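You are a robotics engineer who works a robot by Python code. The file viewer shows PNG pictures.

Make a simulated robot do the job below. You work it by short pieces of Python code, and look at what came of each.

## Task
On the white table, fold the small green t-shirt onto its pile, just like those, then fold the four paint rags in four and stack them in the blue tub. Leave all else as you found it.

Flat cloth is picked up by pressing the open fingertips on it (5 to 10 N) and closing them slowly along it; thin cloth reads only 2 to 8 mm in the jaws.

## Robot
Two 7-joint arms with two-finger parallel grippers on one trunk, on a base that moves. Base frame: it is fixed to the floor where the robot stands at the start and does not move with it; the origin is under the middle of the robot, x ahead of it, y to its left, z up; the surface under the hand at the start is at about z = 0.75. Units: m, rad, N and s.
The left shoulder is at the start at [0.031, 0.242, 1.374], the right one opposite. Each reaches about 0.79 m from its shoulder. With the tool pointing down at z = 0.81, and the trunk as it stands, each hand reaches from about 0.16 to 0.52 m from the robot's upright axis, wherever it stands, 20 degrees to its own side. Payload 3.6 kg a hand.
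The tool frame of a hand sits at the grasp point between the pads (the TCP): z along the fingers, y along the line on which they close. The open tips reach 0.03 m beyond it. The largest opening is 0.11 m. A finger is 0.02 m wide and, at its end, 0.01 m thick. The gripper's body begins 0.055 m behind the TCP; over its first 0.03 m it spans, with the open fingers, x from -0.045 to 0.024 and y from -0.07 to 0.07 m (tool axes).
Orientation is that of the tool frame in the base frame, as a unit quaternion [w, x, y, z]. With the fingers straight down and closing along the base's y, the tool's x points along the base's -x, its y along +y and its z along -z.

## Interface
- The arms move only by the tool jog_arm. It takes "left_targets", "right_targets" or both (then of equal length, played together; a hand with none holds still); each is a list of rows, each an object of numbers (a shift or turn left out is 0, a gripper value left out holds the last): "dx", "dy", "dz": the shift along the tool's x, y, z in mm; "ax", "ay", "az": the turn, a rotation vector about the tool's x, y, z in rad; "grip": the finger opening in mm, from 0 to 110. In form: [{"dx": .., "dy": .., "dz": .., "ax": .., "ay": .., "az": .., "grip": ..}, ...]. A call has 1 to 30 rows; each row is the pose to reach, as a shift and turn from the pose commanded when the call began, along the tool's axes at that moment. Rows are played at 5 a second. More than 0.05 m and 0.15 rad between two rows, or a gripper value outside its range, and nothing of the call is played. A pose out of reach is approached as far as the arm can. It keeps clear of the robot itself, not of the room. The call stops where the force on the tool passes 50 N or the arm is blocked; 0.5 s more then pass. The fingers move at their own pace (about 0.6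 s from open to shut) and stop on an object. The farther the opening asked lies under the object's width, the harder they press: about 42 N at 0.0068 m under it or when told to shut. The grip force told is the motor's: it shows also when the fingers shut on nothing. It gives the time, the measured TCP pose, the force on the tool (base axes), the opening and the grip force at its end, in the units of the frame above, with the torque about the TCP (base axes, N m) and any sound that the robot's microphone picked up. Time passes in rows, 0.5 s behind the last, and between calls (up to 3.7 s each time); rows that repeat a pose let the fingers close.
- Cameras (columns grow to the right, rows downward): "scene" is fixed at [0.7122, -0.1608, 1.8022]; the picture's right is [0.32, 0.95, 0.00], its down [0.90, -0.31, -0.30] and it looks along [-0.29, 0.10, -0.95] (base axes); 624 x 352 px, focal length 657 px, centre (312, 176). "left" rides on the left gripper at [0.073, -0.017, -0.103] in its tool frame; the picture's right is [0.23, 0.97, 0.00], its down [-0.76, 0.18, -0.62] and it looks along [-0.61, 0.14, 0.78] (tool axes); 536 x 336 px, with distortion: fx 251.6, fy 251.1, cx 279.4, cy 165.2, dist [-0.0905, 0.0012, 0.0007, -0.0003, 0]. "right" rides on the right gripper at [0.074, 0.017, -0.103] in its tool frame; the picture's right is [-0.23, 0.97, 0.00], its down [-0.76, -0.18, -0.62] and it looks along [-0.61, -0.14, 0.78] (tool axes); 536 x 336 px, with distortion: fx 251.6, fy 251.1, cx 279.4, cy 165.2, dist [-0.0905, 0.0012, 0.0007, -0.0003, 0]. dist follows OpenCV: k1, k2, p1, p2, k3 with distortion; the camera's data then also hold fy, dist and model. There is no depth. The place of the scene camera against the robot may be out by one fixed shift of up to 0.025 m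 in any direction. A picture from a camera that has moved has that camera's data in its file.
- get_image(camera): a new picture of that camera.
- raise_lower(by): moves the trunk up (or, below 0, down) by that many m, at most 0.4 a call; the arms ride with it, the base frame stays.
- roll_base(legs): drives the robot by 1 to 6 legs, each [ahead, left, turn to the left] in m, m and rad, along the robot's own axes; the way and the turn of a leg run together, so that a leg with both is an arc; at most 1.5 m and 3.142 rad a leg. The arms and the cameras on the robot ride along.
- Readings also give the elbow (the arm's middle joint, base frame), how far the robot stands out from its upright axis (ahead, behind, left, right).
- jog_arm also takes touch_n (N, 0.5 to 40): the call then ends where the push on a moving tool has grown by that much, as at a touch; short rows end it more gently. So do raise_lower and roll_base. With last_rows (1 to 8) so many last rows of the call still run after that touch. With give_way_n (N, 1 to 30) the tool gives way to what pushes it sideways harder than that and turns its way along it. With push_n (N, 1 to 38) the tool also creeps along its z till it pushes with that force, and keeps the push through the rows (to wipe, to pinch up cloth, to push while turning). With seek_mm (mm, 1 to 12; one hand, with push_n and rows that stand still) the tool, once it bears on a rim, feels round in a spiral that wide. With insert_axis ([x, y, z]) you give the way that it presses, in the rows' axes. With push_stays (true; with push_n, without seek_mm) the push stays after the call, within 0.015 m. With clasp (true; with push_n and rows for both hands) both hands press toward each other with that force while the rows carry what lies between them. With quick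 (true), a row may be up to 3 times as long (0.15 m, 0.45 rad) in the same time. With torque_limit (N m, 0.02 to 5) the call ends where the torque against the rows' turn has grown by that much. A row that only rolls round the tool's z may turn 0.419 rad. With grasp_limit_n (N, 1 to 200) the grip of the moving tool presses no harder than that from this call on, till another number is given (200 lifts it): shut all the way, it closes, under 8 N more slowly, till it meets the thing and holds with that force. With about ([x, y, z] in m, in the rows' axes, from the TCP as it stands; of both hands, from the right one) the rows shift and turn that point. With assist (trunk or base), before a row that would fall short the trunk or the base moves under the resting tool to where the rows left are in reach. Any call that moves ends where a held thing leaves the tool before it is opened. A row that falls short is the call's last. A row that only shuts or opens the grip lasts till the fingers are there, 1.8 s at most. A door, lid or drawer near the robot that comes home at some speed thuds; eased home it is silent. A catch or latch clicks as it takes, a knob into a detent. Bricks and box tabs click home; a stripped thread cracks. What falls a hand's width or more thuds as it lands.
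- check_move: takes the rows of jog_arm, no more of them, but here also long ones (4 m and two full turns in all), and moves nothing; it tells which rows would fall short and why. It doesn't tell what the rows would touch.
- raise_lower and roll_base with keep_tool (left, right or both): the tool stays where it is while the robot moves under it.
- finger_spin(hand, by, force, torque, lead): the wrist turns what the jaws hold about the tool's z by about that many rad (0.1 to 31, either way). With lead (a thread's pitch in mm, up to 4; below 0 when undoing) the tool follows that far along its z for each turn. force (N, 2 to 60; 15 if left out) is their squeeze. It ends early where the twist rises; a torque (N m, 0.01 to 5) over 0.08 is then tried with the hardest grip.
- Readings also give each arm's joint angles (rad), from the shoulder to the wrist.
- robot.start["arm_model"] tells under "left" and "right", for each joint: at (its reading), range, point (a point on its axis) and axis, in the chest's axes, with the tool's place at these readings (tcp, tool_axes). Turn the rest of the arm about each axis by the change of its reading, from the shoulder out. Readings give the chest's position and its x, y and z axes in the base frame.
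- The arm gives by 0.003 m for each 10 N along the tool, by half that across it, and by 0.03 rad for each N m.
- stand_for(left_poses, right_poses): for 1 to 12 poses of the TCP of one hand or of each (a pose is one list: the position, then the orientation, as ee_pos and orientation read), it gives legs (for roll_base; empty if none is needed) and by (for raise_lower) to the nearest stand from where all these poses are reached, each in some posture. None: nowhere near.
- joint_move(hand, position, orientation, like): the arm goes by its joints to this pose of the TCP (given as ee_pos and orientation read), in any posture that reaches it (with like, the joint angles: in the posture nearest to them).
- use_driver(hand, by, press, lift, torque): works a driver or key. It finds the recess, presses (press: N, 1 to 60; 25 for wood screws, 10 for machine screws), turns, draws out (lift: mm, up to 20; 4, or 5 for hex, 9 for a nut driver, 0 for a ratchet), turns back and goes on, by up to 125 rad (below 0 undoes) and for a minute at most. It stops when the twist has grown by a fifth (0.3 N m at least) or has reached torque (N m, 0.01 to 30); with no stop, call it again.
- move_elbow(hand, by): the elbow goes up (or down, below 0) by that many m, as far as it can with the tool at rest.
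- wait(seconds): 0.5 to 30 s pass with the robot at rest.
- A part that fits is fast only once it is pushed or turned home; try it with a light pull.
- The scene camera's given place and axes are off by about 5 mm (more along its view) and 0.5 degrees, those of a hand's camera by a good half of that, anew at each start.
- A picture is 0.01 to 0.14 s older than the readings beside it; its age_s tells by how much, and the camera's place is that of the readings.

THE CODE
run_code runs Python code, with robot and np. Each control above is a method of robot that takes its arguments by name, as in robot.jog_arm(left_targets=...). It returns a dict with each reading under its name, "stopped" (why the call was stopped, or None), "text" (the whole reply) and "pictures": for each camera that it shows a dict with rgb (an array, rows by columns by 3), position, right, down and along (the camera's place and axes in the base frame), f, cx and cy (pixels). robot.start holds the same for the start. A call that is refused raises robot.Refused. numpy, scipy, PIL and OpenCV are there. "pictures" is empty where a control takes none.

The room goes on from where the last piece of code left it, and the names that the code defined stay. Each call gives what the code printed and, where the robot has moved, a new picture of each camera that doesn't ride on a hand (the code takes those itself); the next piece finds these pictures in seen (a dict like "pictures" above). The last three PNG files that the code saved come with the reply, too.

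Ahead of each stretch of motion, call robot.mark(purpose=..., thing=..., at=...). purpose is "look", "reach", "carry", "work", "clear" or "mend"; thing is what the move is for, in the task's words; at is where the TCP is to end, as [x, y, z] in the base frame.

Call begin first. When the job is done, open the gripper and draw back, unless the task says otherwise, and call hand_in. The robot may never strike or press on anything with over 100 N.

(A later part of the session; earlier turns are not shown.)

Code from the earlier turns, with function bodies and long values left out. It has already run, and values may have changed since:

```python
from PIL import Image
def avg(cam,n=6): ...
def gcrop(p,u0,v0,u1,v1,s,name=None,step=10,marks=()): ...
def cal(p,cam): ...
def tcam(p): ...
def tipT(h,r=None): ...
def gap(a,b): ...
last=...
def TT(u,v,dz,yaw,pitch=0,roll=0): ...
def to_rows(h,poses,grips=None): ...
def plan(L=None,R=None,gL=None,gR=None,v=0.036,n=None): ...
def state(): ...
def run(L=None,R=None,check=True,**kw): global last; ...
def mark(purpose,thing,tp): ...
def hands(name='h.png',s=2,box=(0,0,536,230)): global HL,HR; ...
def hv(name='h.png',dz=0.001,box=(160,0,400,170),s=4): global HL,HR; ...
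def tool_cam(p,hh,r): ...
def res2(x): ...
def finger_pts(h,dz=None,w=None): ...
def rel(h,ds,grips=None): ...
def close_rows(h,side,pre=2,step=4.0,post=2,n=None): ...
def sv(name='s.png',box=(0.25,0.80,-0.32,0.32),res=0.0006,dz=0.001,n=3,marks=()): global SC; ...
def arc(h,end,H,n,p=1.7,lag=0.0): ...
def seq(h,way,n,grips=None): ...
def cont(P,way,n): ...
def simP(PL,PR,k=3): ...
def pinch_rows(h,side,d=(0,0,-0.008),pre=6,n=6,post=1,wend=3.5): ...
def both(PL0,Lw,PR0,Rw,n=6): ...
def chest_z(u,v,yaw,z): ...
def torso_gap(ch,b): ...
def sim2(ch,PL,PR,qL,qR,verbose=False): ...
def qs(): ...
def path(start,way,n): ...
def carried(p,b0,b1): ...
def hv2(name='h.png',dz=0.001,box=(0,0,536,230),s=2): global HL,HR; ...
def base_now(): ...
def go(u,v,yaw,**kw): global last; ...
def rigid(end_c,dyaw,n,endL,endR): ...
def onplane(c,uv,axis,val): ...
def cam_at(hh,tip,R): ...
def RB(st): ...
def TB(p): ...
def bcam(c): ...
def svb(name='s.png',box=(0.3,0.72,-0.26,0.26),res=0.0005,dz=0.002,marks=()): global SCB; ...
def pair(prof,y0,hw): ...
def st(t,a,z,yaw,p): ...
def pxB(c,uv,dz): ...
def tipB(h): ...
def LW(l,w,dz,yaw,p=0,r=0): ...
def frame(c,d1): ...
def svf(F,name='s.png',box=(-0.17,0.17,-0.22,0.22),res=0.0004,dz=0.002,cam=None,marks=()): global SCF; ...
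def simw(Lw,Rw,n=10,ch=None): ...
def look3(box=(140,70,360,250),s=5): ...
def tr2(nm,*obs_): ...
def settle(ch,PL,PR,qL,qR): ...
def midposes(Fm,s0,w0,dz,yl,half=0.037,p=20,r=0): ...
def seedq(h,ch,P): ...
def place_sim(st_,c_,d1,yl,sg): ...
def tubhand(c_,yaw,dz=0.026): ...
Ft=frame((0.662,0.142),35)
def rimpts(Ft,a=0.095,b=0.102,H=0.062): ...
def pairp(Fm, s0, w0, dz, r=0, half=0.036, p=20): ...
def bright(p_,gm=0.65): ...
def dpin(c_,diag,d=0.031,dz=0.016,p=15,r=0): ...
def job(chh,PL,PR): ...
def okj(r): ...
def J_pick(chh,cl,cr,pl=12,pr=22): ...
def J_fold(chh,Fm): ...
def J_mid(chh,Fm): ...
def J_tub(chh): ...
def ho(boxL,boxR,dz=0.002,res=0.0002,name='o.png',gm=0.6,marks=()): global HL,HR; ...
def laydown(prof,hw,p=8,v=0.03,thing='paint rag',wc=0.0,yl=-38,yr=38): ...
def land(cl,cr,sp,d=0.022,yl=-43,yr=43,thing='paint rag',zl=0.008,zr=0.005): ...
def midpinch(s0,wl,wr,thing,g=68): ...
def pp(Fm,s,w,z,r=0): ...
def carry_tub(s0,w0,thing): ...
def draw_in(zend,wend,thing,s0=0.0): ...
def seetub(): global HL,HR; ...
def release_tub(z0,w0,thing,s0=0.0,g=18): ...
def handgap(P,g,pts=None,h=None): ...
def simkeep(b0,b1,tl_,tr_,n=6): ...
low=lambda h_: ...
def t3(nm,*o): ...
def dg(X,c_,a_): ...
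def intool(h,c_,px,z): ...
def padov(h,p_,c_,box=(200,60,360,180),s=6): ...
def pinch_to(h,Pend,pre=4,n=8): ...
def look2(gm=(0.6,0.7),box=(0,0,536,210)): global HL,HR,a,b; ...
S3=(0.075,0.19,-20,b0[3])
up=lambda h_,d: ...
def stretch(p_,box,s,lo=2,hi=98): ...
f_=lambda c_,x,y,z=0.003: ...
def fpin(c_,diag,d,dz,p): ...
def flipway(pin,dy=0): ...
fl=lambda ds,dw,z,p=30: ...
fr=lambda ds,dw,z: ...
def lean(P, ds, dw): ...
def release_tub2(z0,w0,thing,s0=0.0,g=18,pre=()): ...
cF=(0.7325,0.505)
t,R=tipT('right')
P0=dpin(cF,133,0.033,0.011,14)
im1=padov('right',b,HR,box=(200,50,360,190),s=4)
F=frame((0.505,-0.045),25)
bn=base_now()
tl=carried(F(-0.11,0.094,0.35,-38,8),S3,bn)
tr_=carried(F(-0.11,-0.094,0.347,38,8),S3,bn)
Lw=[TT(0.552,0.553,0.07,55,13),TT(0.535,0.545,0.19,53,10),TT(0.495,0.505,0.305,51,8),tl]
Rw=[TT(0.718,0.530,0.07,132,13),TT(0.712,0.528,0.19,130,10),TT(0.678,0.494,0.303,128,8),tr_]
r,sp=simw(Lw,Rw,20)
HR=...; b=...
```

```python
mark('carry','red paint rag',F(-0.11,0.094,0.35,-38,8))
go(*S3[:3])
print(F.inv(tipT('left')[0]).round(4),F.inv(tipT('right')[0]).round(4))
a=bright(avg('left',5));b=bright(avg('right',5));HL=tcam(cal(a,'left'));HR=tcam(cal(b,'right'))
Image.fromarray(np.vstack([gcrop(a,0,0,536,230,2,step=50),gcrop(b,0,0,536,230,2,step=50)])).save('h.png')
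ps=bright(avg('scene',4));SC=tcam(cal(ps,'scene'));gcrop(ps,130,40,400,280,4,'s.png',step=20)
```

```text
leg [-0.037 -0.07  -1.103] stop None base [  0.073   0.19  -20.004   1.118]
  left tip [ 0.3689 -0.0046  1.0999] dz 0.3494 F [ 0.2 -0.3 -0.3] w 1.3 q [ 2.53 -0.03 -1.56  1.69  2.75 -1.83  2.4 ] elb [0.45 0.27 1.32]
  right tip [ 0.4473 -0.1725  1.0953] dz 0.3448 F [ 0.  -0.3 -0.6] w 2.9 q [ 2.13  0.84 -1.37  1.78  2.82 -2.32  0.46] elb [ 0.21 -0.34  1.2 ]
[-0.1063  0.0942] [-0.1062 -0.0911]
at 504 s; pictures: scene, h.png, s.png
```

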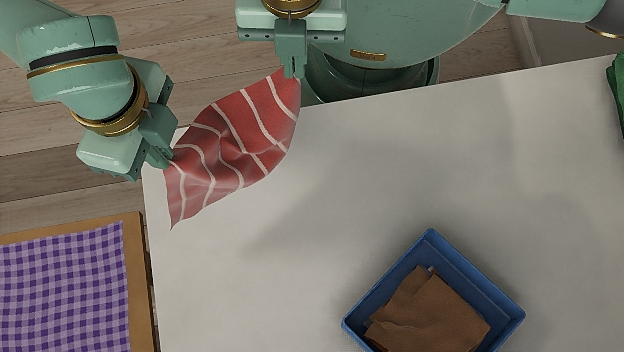

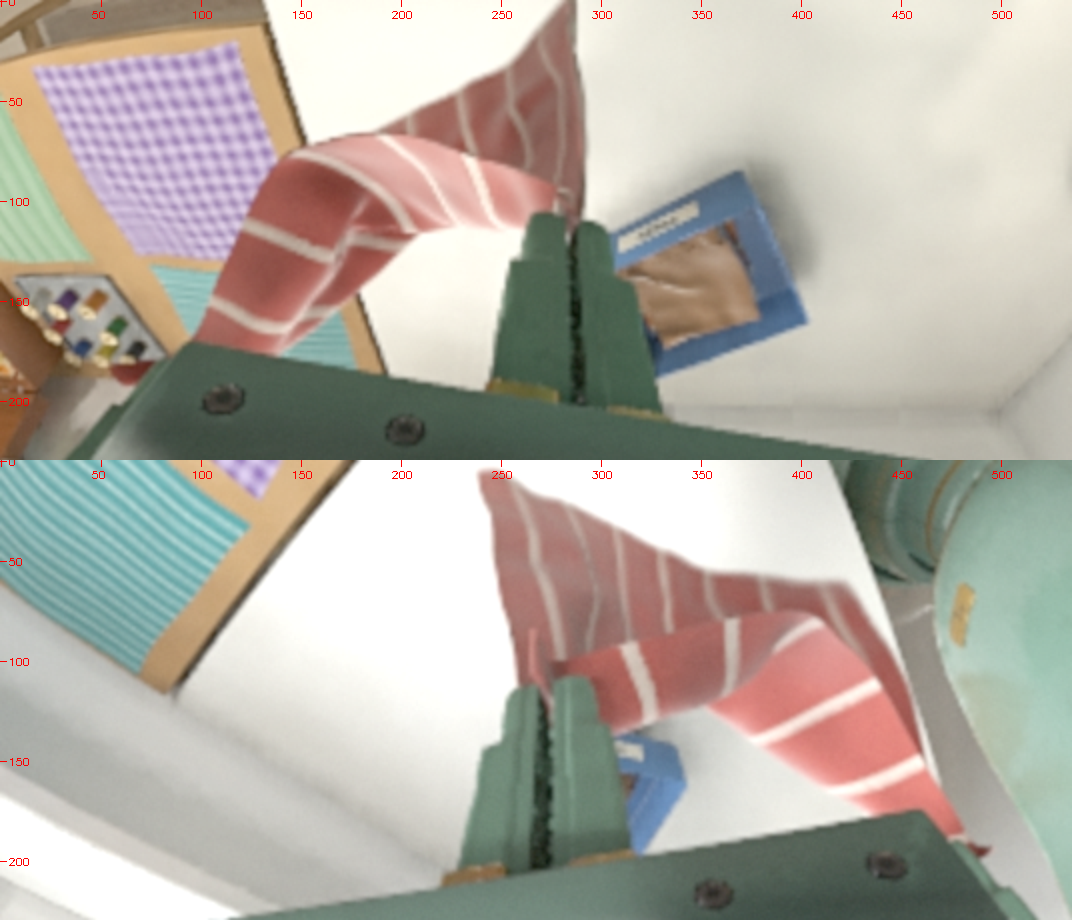

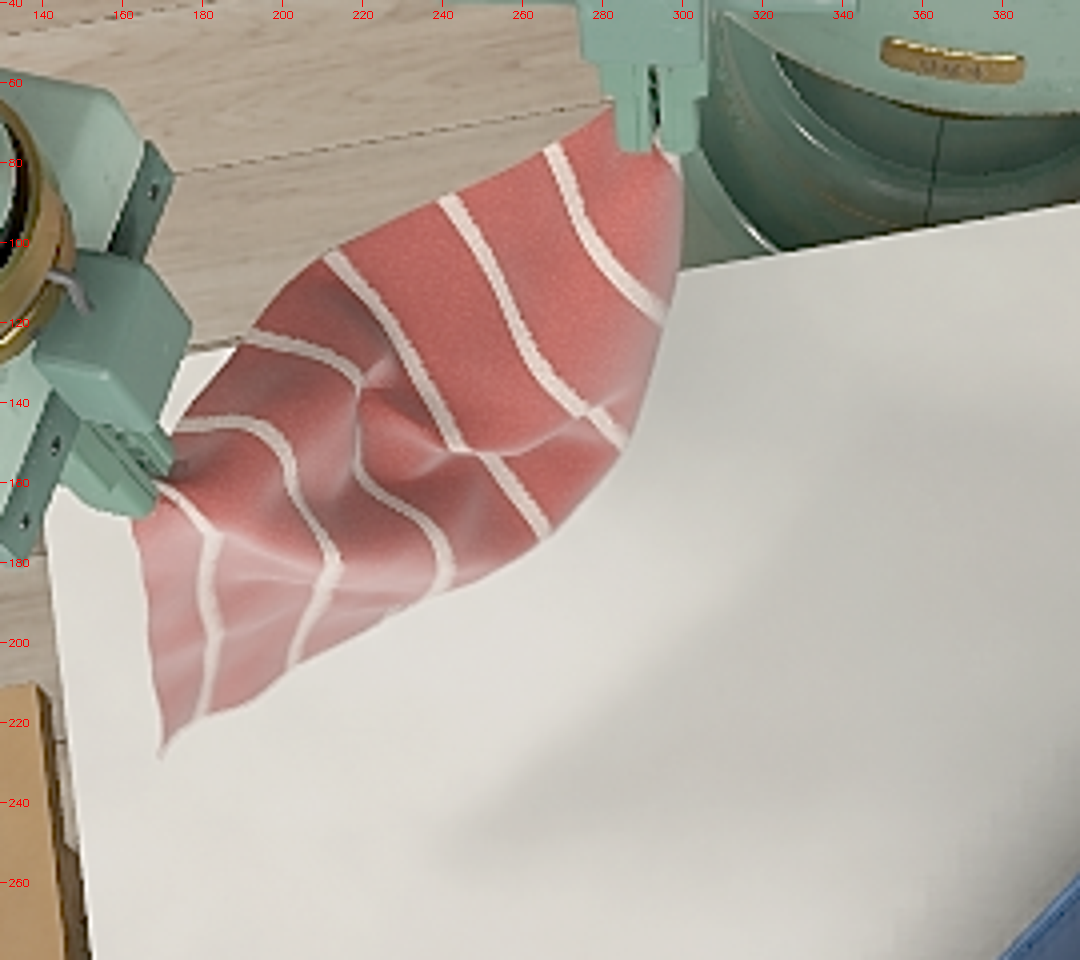

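```python
Ps=[tr2('s%d'%i,(SC,*ps_),(HR,*pr_)) for i,(ps_,pr_) in enumerate(zip([(174,146),(191.5,122.5),(212,103),(241,88.5),(267,76)],[(314.5,93),(366,79),(405,80),(438,113),(460,152)]))]
print([round(float(np.linalg.norm(Ps[i+1]-Ps[i])),4) for i in range(4)])
tr2('BR',(SC,169.5,229),(HR,238,6))
tr2('b1',(SC,179.5,218.5),(HR,256,9));tr2('b2',(SC,202,205.5),(HR,283,22))
Image.fromarray(np.vstack([gcrop(a,170,0,330,110,5,step=20),gcrop(b,230,0,470,110,4,step=20)[:,:800]])).save('a.png')
Image.fromarray(gcrop(b,230,0,480,170,4,step=20)).save('b.png')
```

```text
s0 F [-0.1234 -0.0715] dz 0.3204 T [ 0.423 -0.162] res [0.0006 0.0006]
s1 F [-0.1423 -0.0379] dz 0.3066 T [ 0.392 -0.14 ] res [0.0012 0.0012]
s2 F [-0.1529 -0.0031] dz 0.2967 T [ 0.368 -0.112] res [0.0025 0.0025]
s3 F [-0.1449  0.0367] dz 0.3052 T [ 0.358 -0.073] res [0.0017 0.0017]
s4 F [-0.1313  0.0683] dz 0.3245 T [ 0.357 -0.039] res [0.0019 0.0019]
[0.0409, 0.0377, 0.0414, 0.0395]
BR F [-0.1033 -0.1368] dz 0.1259 T [ 0.469 -0.213] res [0.001 0.001]
b1 F [-0.1085 -0.1163] dz 0.1251 T [ 0.456 -0.196] res [0.0015 0.0015]
b2 F [-0.1073 -0.0792] dz 0.1216 T [ 0.441 -0.162] res [0.0015 0.0015]
at 504 s; pictures: a.png, b.png
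```

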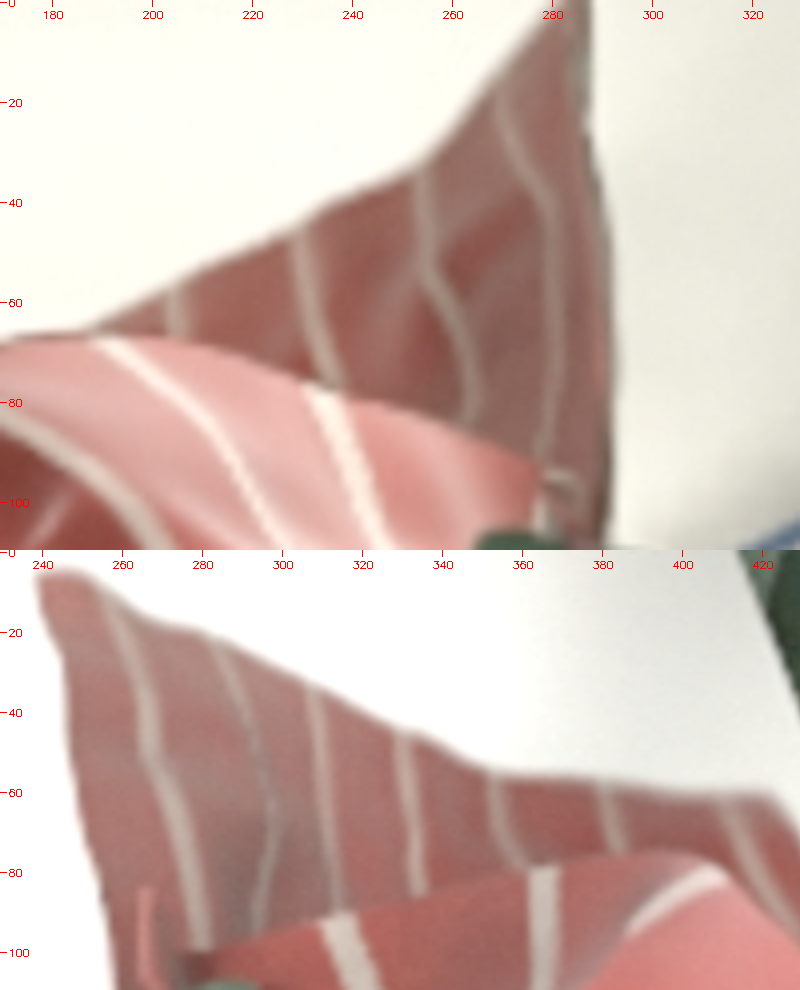

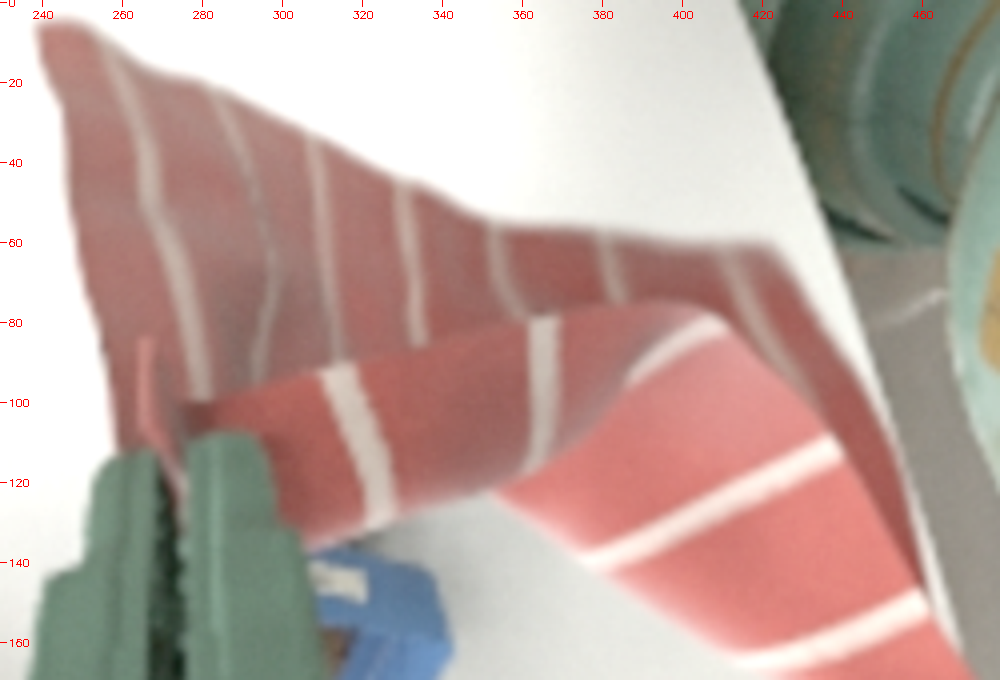

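```python
laydown([(-0.125,0.30),(-0.13,0.262),(-0.12,0.232),(-0.072,0.208),(-0.012,0.167),(0.036,0.126)],0.105,thing='red paint rag')
svf(F,cam=tcam(cal(bright(avg('scene',4)),'scene')),box=(-0.17,0.10,-0.2,0.2),res=0.0004)
look2(box=(0,0,536,230))
```

```text
{'e': 0.0, 'gap': 0.08, 'vmax': 0.444, 'tg': 0.012, 'zmin': 1.041, 'lim': 0.116, 'umax': 0.646}
t=506.9 stop None []
  left tip [0.4931 0.0659 0.8766] dz 0.1261 F [ 0.4 -0.  -1.3] w 1.3 q [ 2.06  0.26 -1.91  1.98  2.   -1.5   2.25] elb [0.55 0.33 1.19]
  right tip [ 0.5819 -0.1256  0.8731] dz 0.1226 F [-0.3 -0.3 -0.6] w 2.9 q [ 1.56  0.48 -1.29  1.43  2.05 -1.95  0.1 ] elb [ 0.31 -0.28  1.06]
at 507 s; pictures: scene, s.png, h.png
```

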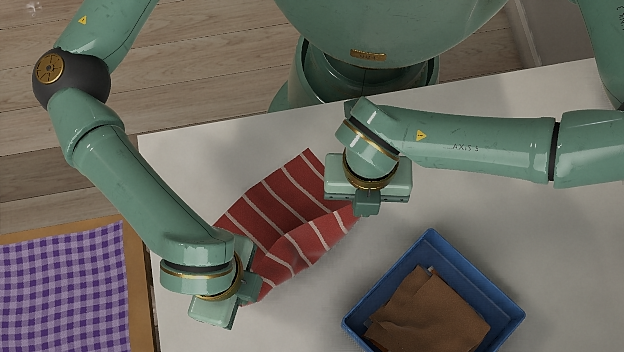

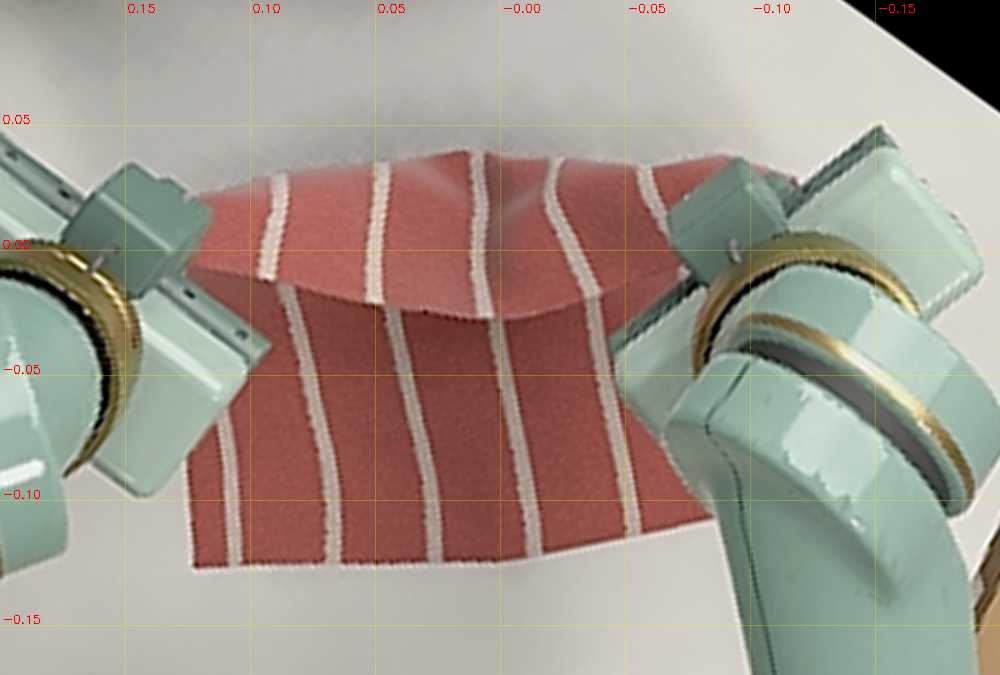

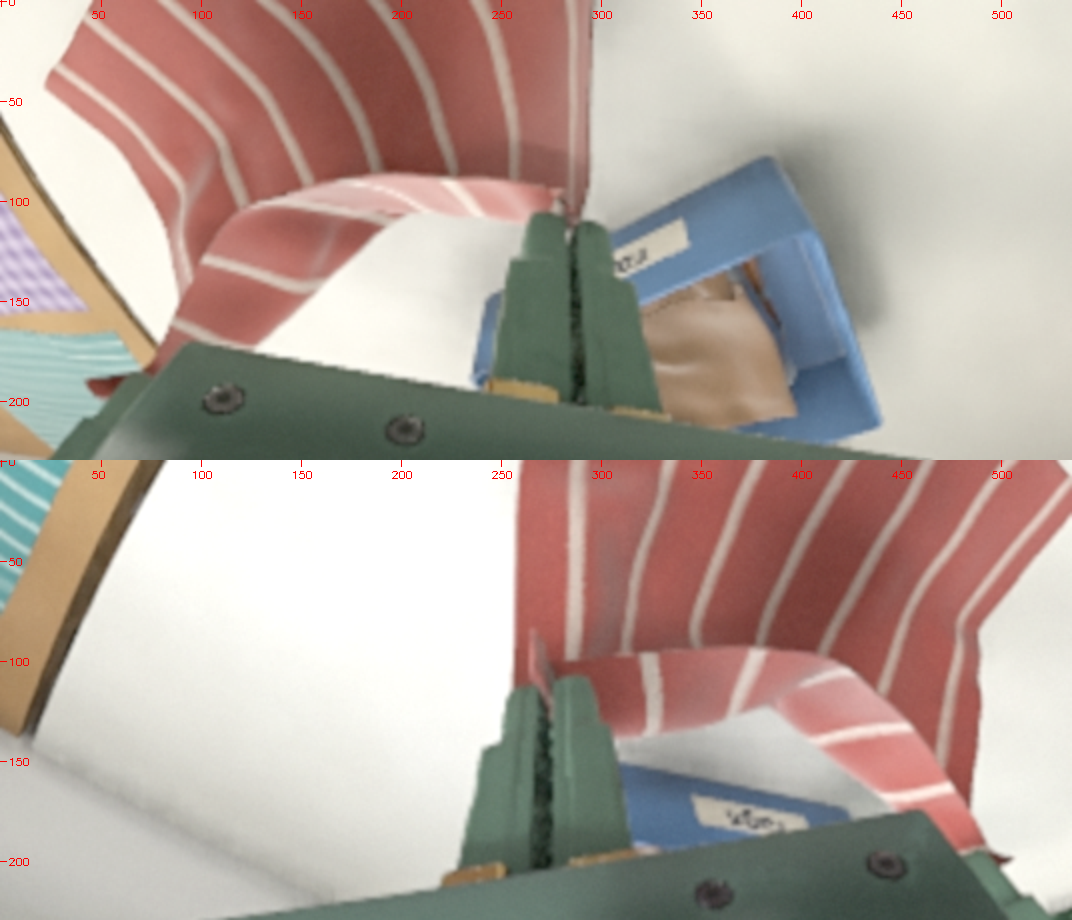

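```python
print('BR',f_(HL,21.5,42,0.002),'b1',f_(HL,26,32,0.002),'edge',f_(HL,60,73,0.002),f_(HL,47,2,0.002))
for p in [(259,2),(258,40),(287,2),(288,40),(333,2),(372,2),(422,2),(534,8),(500,55)]: print(p,f_(HR,*p,0.002))
for p in [(295,2),(295,30),(284,2),(237,2),(184,2)]: print('L',p,f_(HL,*p,0.002))
```

```text
BR [-0.0993 -0.1439] b1 [-0.1024 -0.1276] edge [-0.0492 -0.1337] [-0.1062 -0.0772]
(259, 2) [ 0.0039 -0.1345]
(258, 40) [ 0.0343 -0.1232]
(287, 2) [-0.0059 -0.1129]
(288, 40) [ 0.0228 -0.0978]
(333, 2) [-0.0229 -0.0773]
(372, 2) [-0.0384 -0.0467]
(422, 2) [-0.0601 -0.0063]
(534, 8) [-0.1226  0.1014]
(500, 55) [-0.0671  0.1096]
L (295, 2) [0.0066 0.1294]
L (295, 30) [0.0283 0.1202]
L (284, 2) [0.0027 0.1208]
L (237, 2) [-0.0145  0.0841]
L (184, 2) [-0.0356  0.0421]
at 507 s; pictures: none, as the robot has not moved
```

```python
Fo=F;cb=Fo(-0.1135,-0.0105,0)[0][:2];a_=np.radians(31.5)
F=frame(cb+0.1135*np.array([np.cos(a_),np.sin(a_)]),31.5);print(F.c,F.inv(tipT('left')[0]),F.inv(tipT('right')[0]))
laydown([(0.026,0.096),(-0.021,0.067),(-0.068,0.035)],0.107,v=0.026,yl=-42,yr=42,thing='red paint rag')
svf(F,cam=tcam(cal(bright(avg('scene',4)),'scene')),box=(-0.17,0.10,-0.2,0.2),res=0.0004)
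look2(box=(0,0,536,230))
```

```text
[ 0.50334622 -0.04317982] [0.04825944 0.0984027 ] [ 0.02391743 -0.11134276]
{'e': 0.0, 'gap': 0.098, 'vmax': 0.444, 'tg': 0.079, 'zmin': 0.944, 'lim': 0.341, 'umax': 0.65}
t=508.9 stop None []
  left tip [0.3895 0.0118 0.7847] dz 0.0342 F [ 0.7 -0.1  0. ] w 1.3 q [ 1.88 -0.11 -2.    1.89  1.81 -1.43  2.61] elb [0.52 0.22 1.13]
  right tip [ 0.5022 -0.1684  0.7822] dz 0.0317 F [-0.3 -0.1 -0.4] w 2.9 q [ 1.3   0.73 -1.24  1.69  1.87 -1.8  -0.18] elb [ 0.23 -0.32  1.  ]
at 509 s; pictures: scene, s.png, h.png
```

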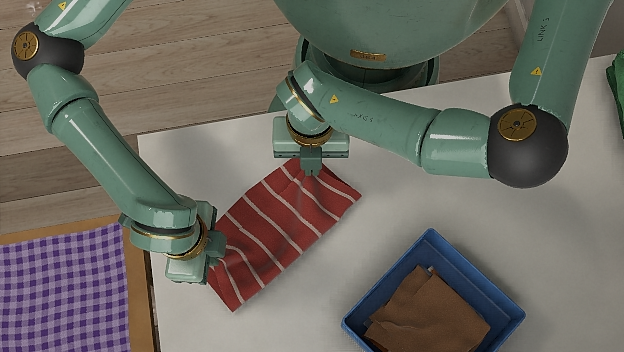

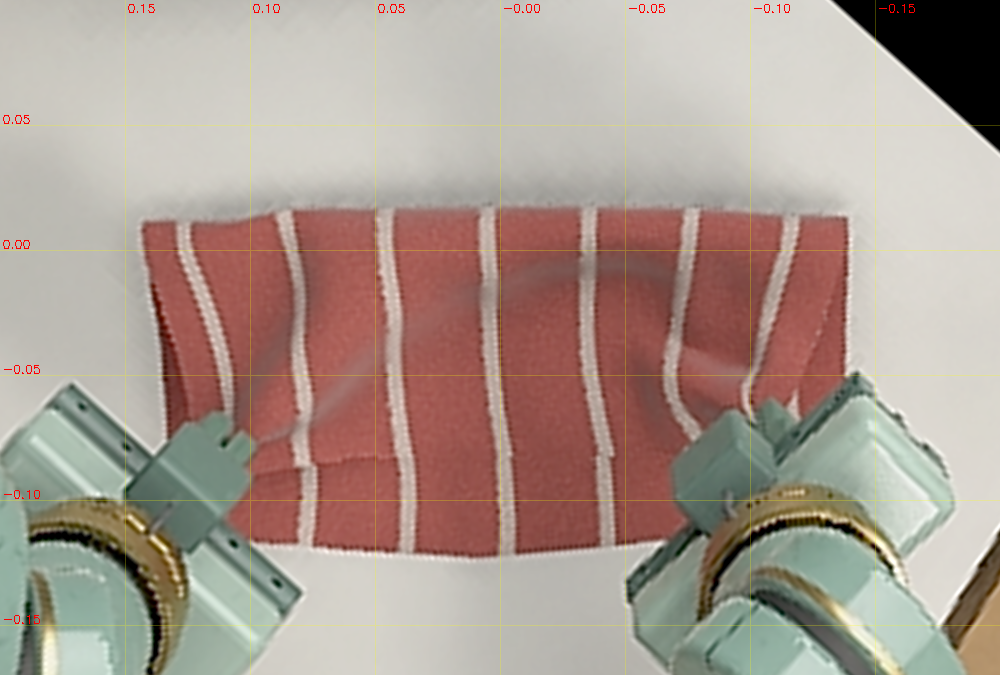

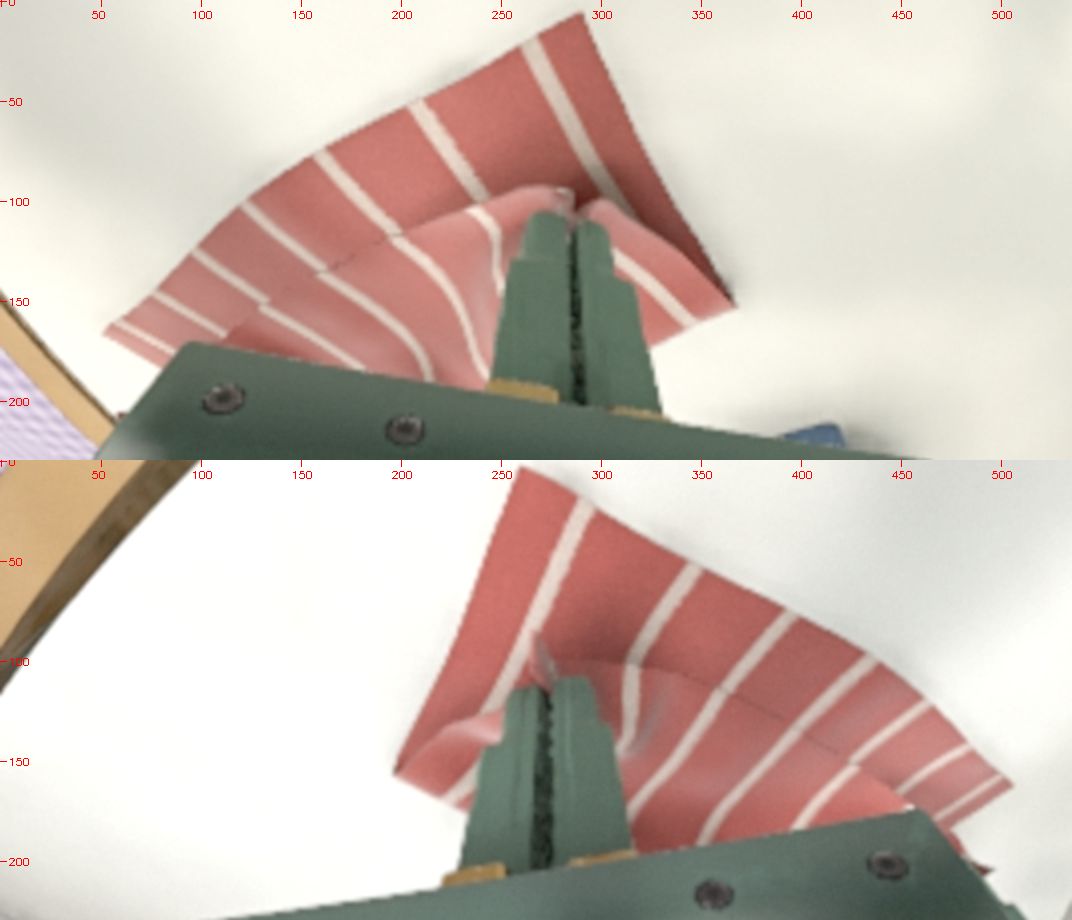

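```python
cl=f_(HL,290.5,6,0.002);cr=f_(HR,259,3,0.002);print(cl,cr)
land(cl,cr,0.215,d=0.020,thing='red paint rag')
svf(F,cam=tcam(cal(bright(avg('scene',4)),'scene')),box=(-0.17,0.10,-0.2,0.2),res=0.0004)
look2(box=(0,0,536,230))
```

```text
[-0.114   0.1384] [-0.1145 -0.1428]
t=511.4 stop None []
  left tip [0.3638 0.005  0.8339] dz 0.0834 F [0.3 0.5 0. ] w 45.4 q [ 2.   -0.16 -1.91  1.96  1.91 -1.5   2.71] elb [0.51 0.21 1.17]
  right tip [ 0.4836 -0.1936  0.8305] dz 0.0800 F [-0.1 -0.5 -0.6] w 44.8 q [ 1.36  0.85 -1.21  1.77  2.02 -1.86 -0.2 ] elb [ 0.21 -0.35  1.03]
at 511 s; pictures: scene, s.png, h.png
```

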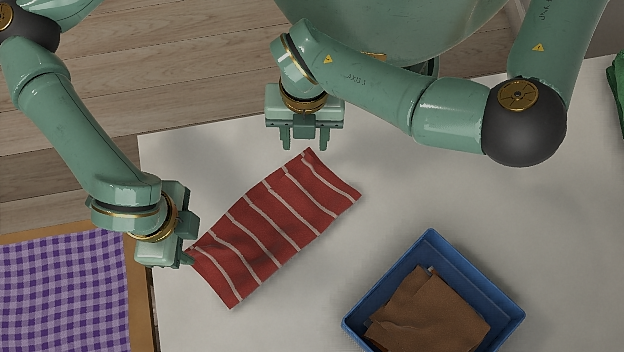

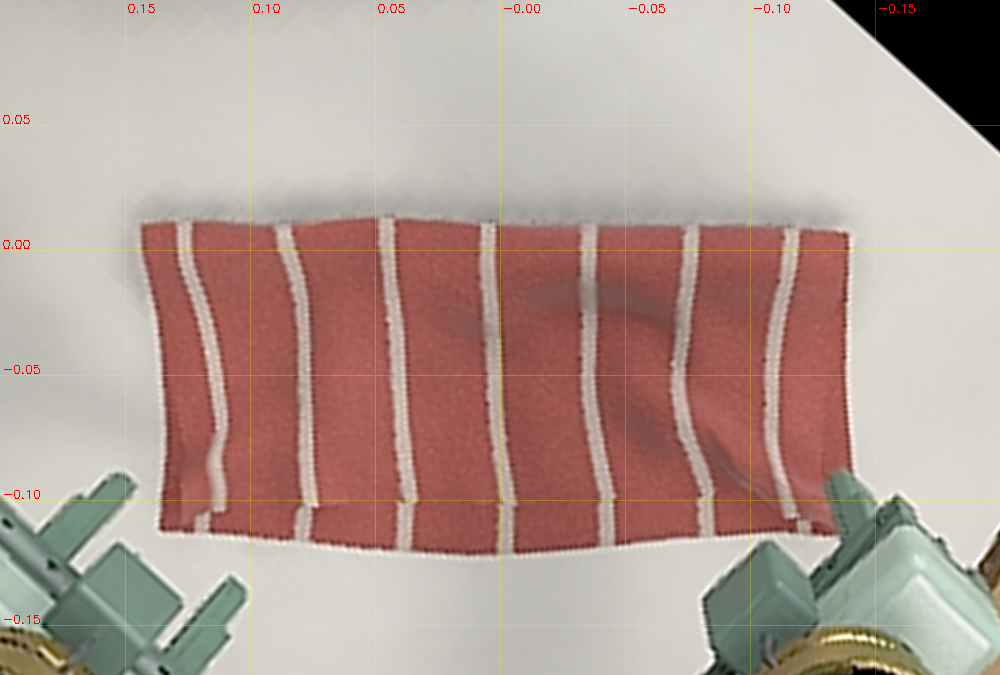

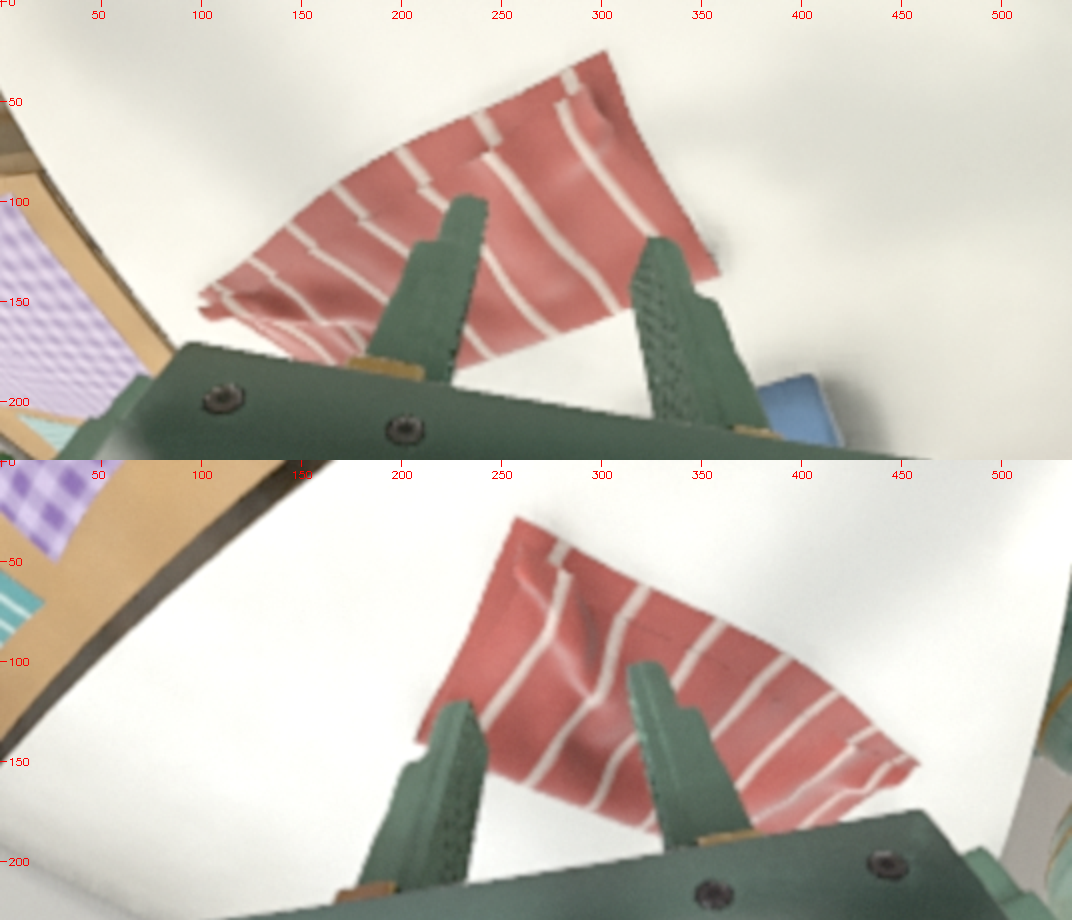

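```python
midpinch(-0.049,0.003,-0.001,'red paint rag')
```

```text
{'e': 0.0, 'gap': 0.031, 'vmax': 0.444, 'tg': 0.069, 'zmin': 0.927, 'lim': 0.277, 'umax': 0.612}
t=514.3 stop None []
  left tip [ 0.4964 -0.0434  0.7742] dz 0.0237 F [-0.3  0.4 -0.4] w 68.2 q [ 1.67  0.05 -1.83  1.29  2.18 -1.33  2.43] elb [0.54 0.27 1.07]
  right tip [ 0.4268 -0.0907  0.7721] dz 0.0216 F [ 0.1 -0.4 -0.1] w 67.8 q [ 1.14  0.89 -1.32  2.22  1.44 -1.56  0.85] elb [ 0.18 -0.34  0.99]
t=519.6 stop stopped in row 15 (left hand): the held thing left the tool; the commanded pose is now the measured one []
  left tip [ 0.4935 -0.0464  0.7546] dz 0.0041 F [0.9 0.1 0.8] w 10.9 q [ 1.63  0.04 -1.84  1.26  2.14 -1.3   2.41] elb [0.53 0.26 1.06]
  right tip [ 0.4284 -0.0889  0.7528] dz 0.0023 F [ 0.4 -0.6  1.1] w 10.6 q [ 1.09  0.87 -1.32  2.19  1.38 -1.52  0.82] elb [ 0.17 -0.34  0.98]
at 520 s; pictures: scene, a.png, s.png, h.png
```

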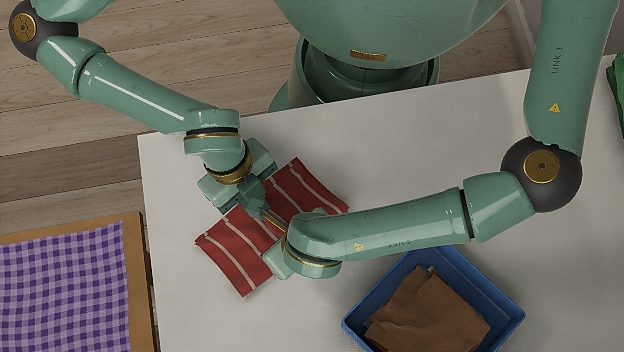

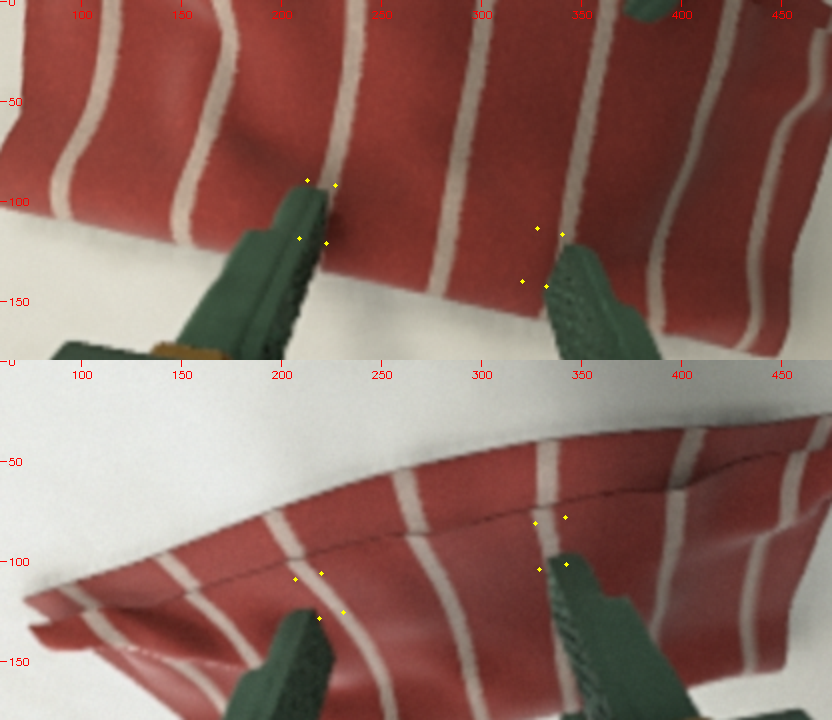

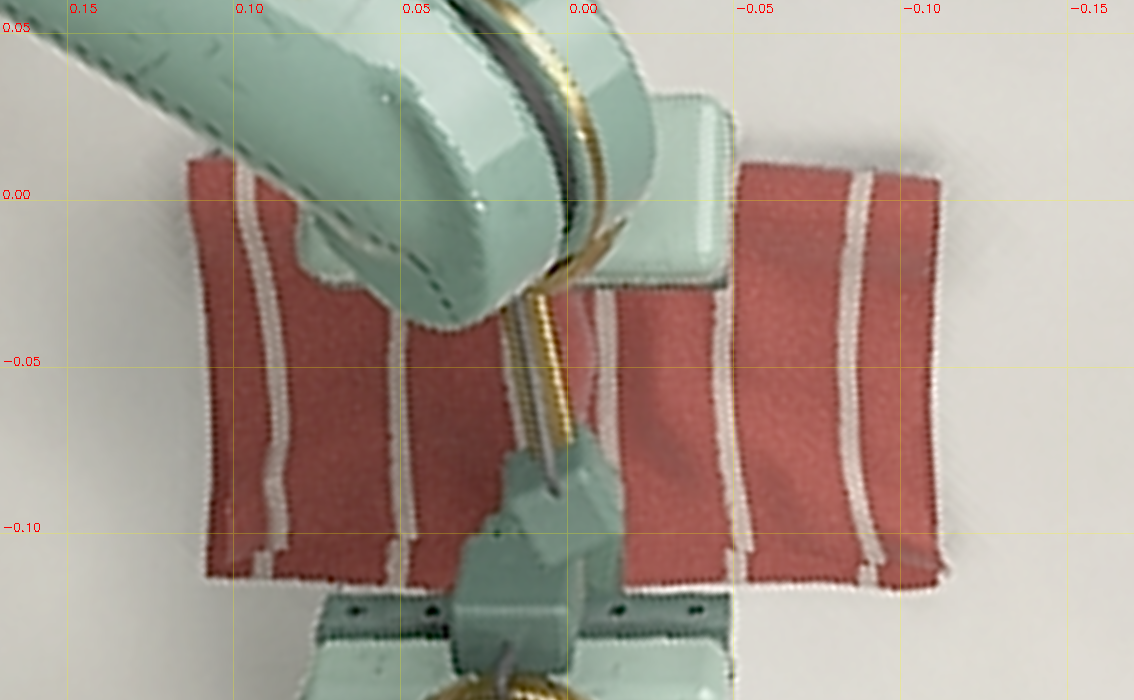

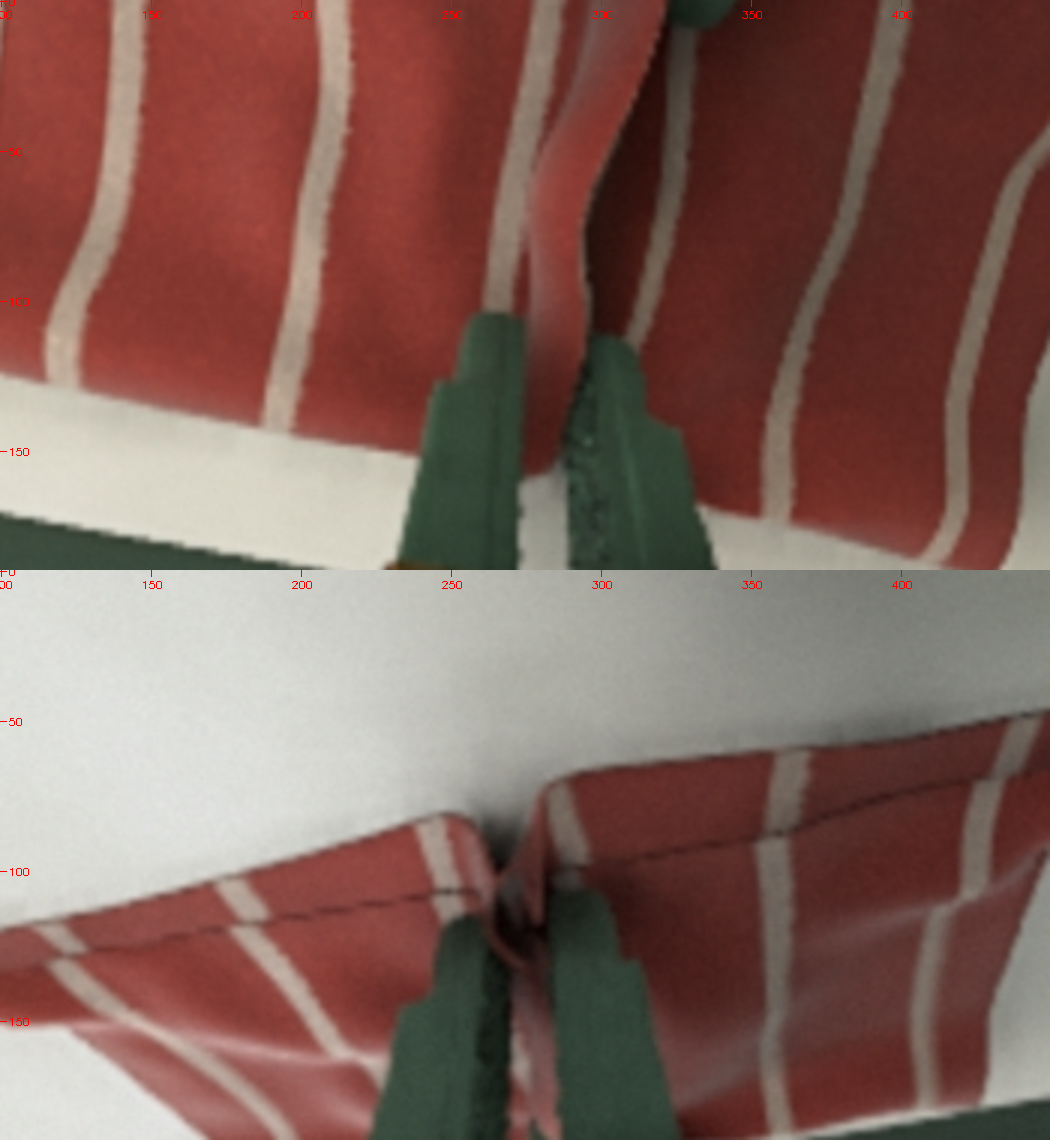

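```python
mark('reach','red paint rag',tipT('left'))
rows={}
for h in('left','right'):
    t,R=tipT(h);rows[h]=to_rows(h,[(t+[0,0,-0.001],R)]*4,[5.0,0.0,0.0,0.0])
run(rows['left'],rows['right'],push_n=5)
print(last['left_grip_force'],last['right_grip_force'])
hv2(dz=None,box=(100,0,450,190),s=3)
```

```text
t=525.4 stop None []
  left tip [ 0.4938 -0.0467  0.7543] dz 0.0038 F [0.9 1.3 5.9] w 5.1 q [ 1.62  0.03 -1.84  1.26  2.14 -1.3   2.41] elb [0.53 0.26 1.05]
  right tip [ 0.4289 -0.0889  0.7525] dz 0.0020 F [-0.4 -0.5  5.6] w 4.8 q [ 1.09  0.87 -1.32  2.18  1.37 -1.51  0.81] elb [ 0.17 -0.34  0.98]
6.4 7.6
at 525 s; pictures: scene, h.png
```

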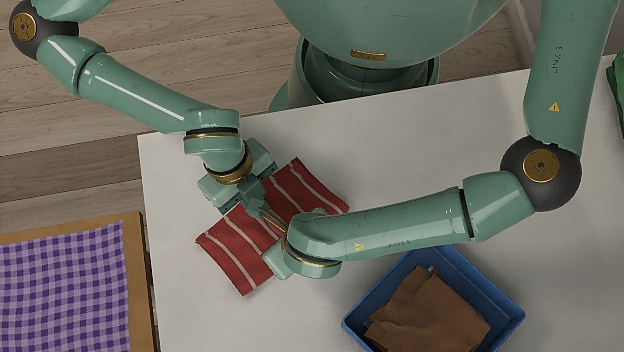

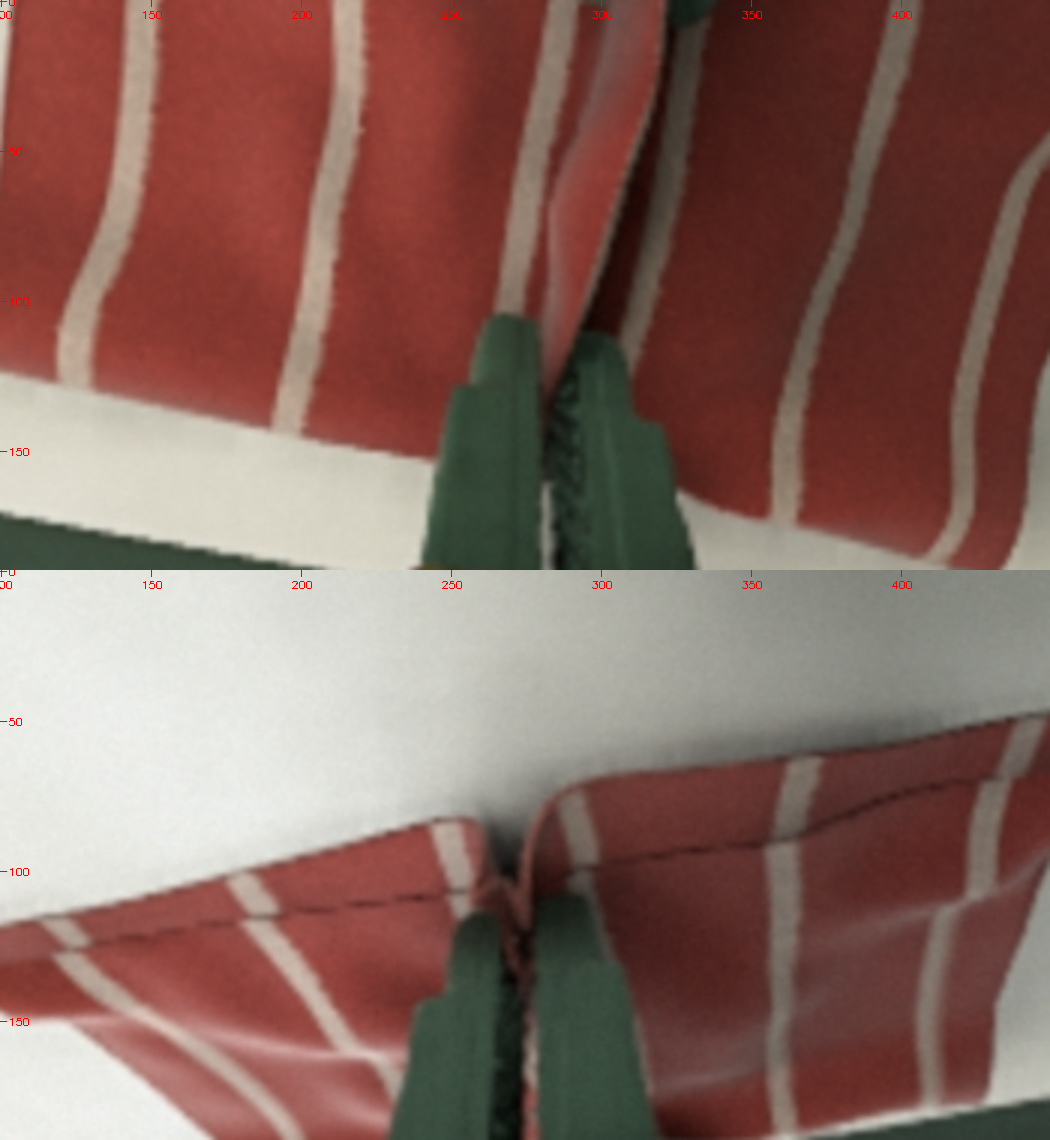

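```python
print(rows['left'])
last=robot.wait(seconds=0.5);state();print(last['left_grip_force'],last['right_grip_force'])
```

```text
[{'dx': -0.30320295950300413, 'dy': 0.002853835015880753, 'dz': 0.9529217286715229, 'ax': 0.0, 'ay': 1.1275702593849246e-16, 'az': -5.724587470723463e-17, 'grip': 5.0}, {'dx': -0.30320295950300413, 'dy': 0.002853835015880753, 'dz': 0.9529217286715229, 'ax': 0.0, 'ay': 1.1275702593849246e-16, 'az': -5.724587470723463e-17, 'grip': 0.0}, {'dx': -0.30320295950300413, 'dy': 0.002853835015880753, 'dz': 0.9529217286715229, 'ax': 0.0, 'ay': 1.1275702593849246e-16, 'az': -5.724587470723463e-17, 'grip': 0.0}, {'dx': -0.30320295950300413, 'dy': 0.002853835015880753, 'dz': 0.9529217286715229, 'ax': 0.0, 'ay': 1.1275702593849246e-16, 'az': -5.724587470723463e-17, 'grip': 0.0}]
  left tip [ 0.4938 -0.0467  0.7543] dz 0.0038 F [1.  1.  5.6] w 5.1 q [ 1.62  0.03 -1.84  1.26  2.14 -1.3   2.41] elb [0.53 0.26 1.05]
  right tip [ 0.4289 -0.0889  0.7525] dz 0.0020 F [-0.3 -0.6  6.3] w 4.8 q [ 1.09  0.87 -1.32  2.18  1.37 -1.51  0.81] elb [ 0.17 -0.34  0.98]
6.2 8.0
at 526 s; pictures: scene
```

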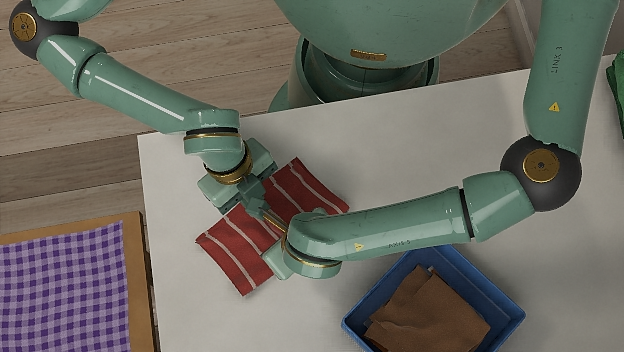

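```python
s0,w0=-0.049,0.001
PP=[pp(F,s0,w0,0.07),pp(F,s0+0.008,w0,0.16),pp(Ft,-0.13,-0.115,0.19,-8),pp(Ft,-0.02,-0.14,0.18,-20),pp(Ft,0,-0.14,0.155,-24)]
Lw=[x for x,y in PP];Rw=[y for x,y in PP]
r=simw(Lw,Rw,20)[0];print(r)
if r['e']<0.003:
    mark('carry','red paint rag',Lw[-1])
    run(*plan(Lw,Rw,gL=0.0,gR=0.0,v=0.027));print(last['left_grip_force'],last['right_grip_force'])
    b=bright(avg('right',4));a=bright(avg('left',4))
    Image.fromarray(np.hstack([gcrop(b,200,0,370,170,4,step=20),gcrop(a,220,0,390,170,4,step=20)])).save('b.png')
    look2()
```

```text
{'e': 0.0, 'gap': 0.026, 'vmax': 0.445, 'tg': 0.117, 'zmin': 0.922, 'lim': 0.192, 'umax': 0.834}
t=530.0 stop None []
  left tip [0.7756 0.0511 0.9031] dz 0.1526 F [-1.1 -0.4 -0.5] w 4.8 q [ 1.73  0.32 -1.48  0.77  2.3  -1.47  1.7 ] elb [0.56 0.35 1.1 ]
  right tip [0.7106 0.0044 0.9031] dz 0.1526 F [ 1.8  0.8 -0.4] w 4.8 q [ 1.62  0.   -1.37  1.17  1.42 -1.74  0.65] elb [ 0.38 -0.15  1.07]
4.7 8.1
at 531 s; pictures: scene, b.png, h.png
```

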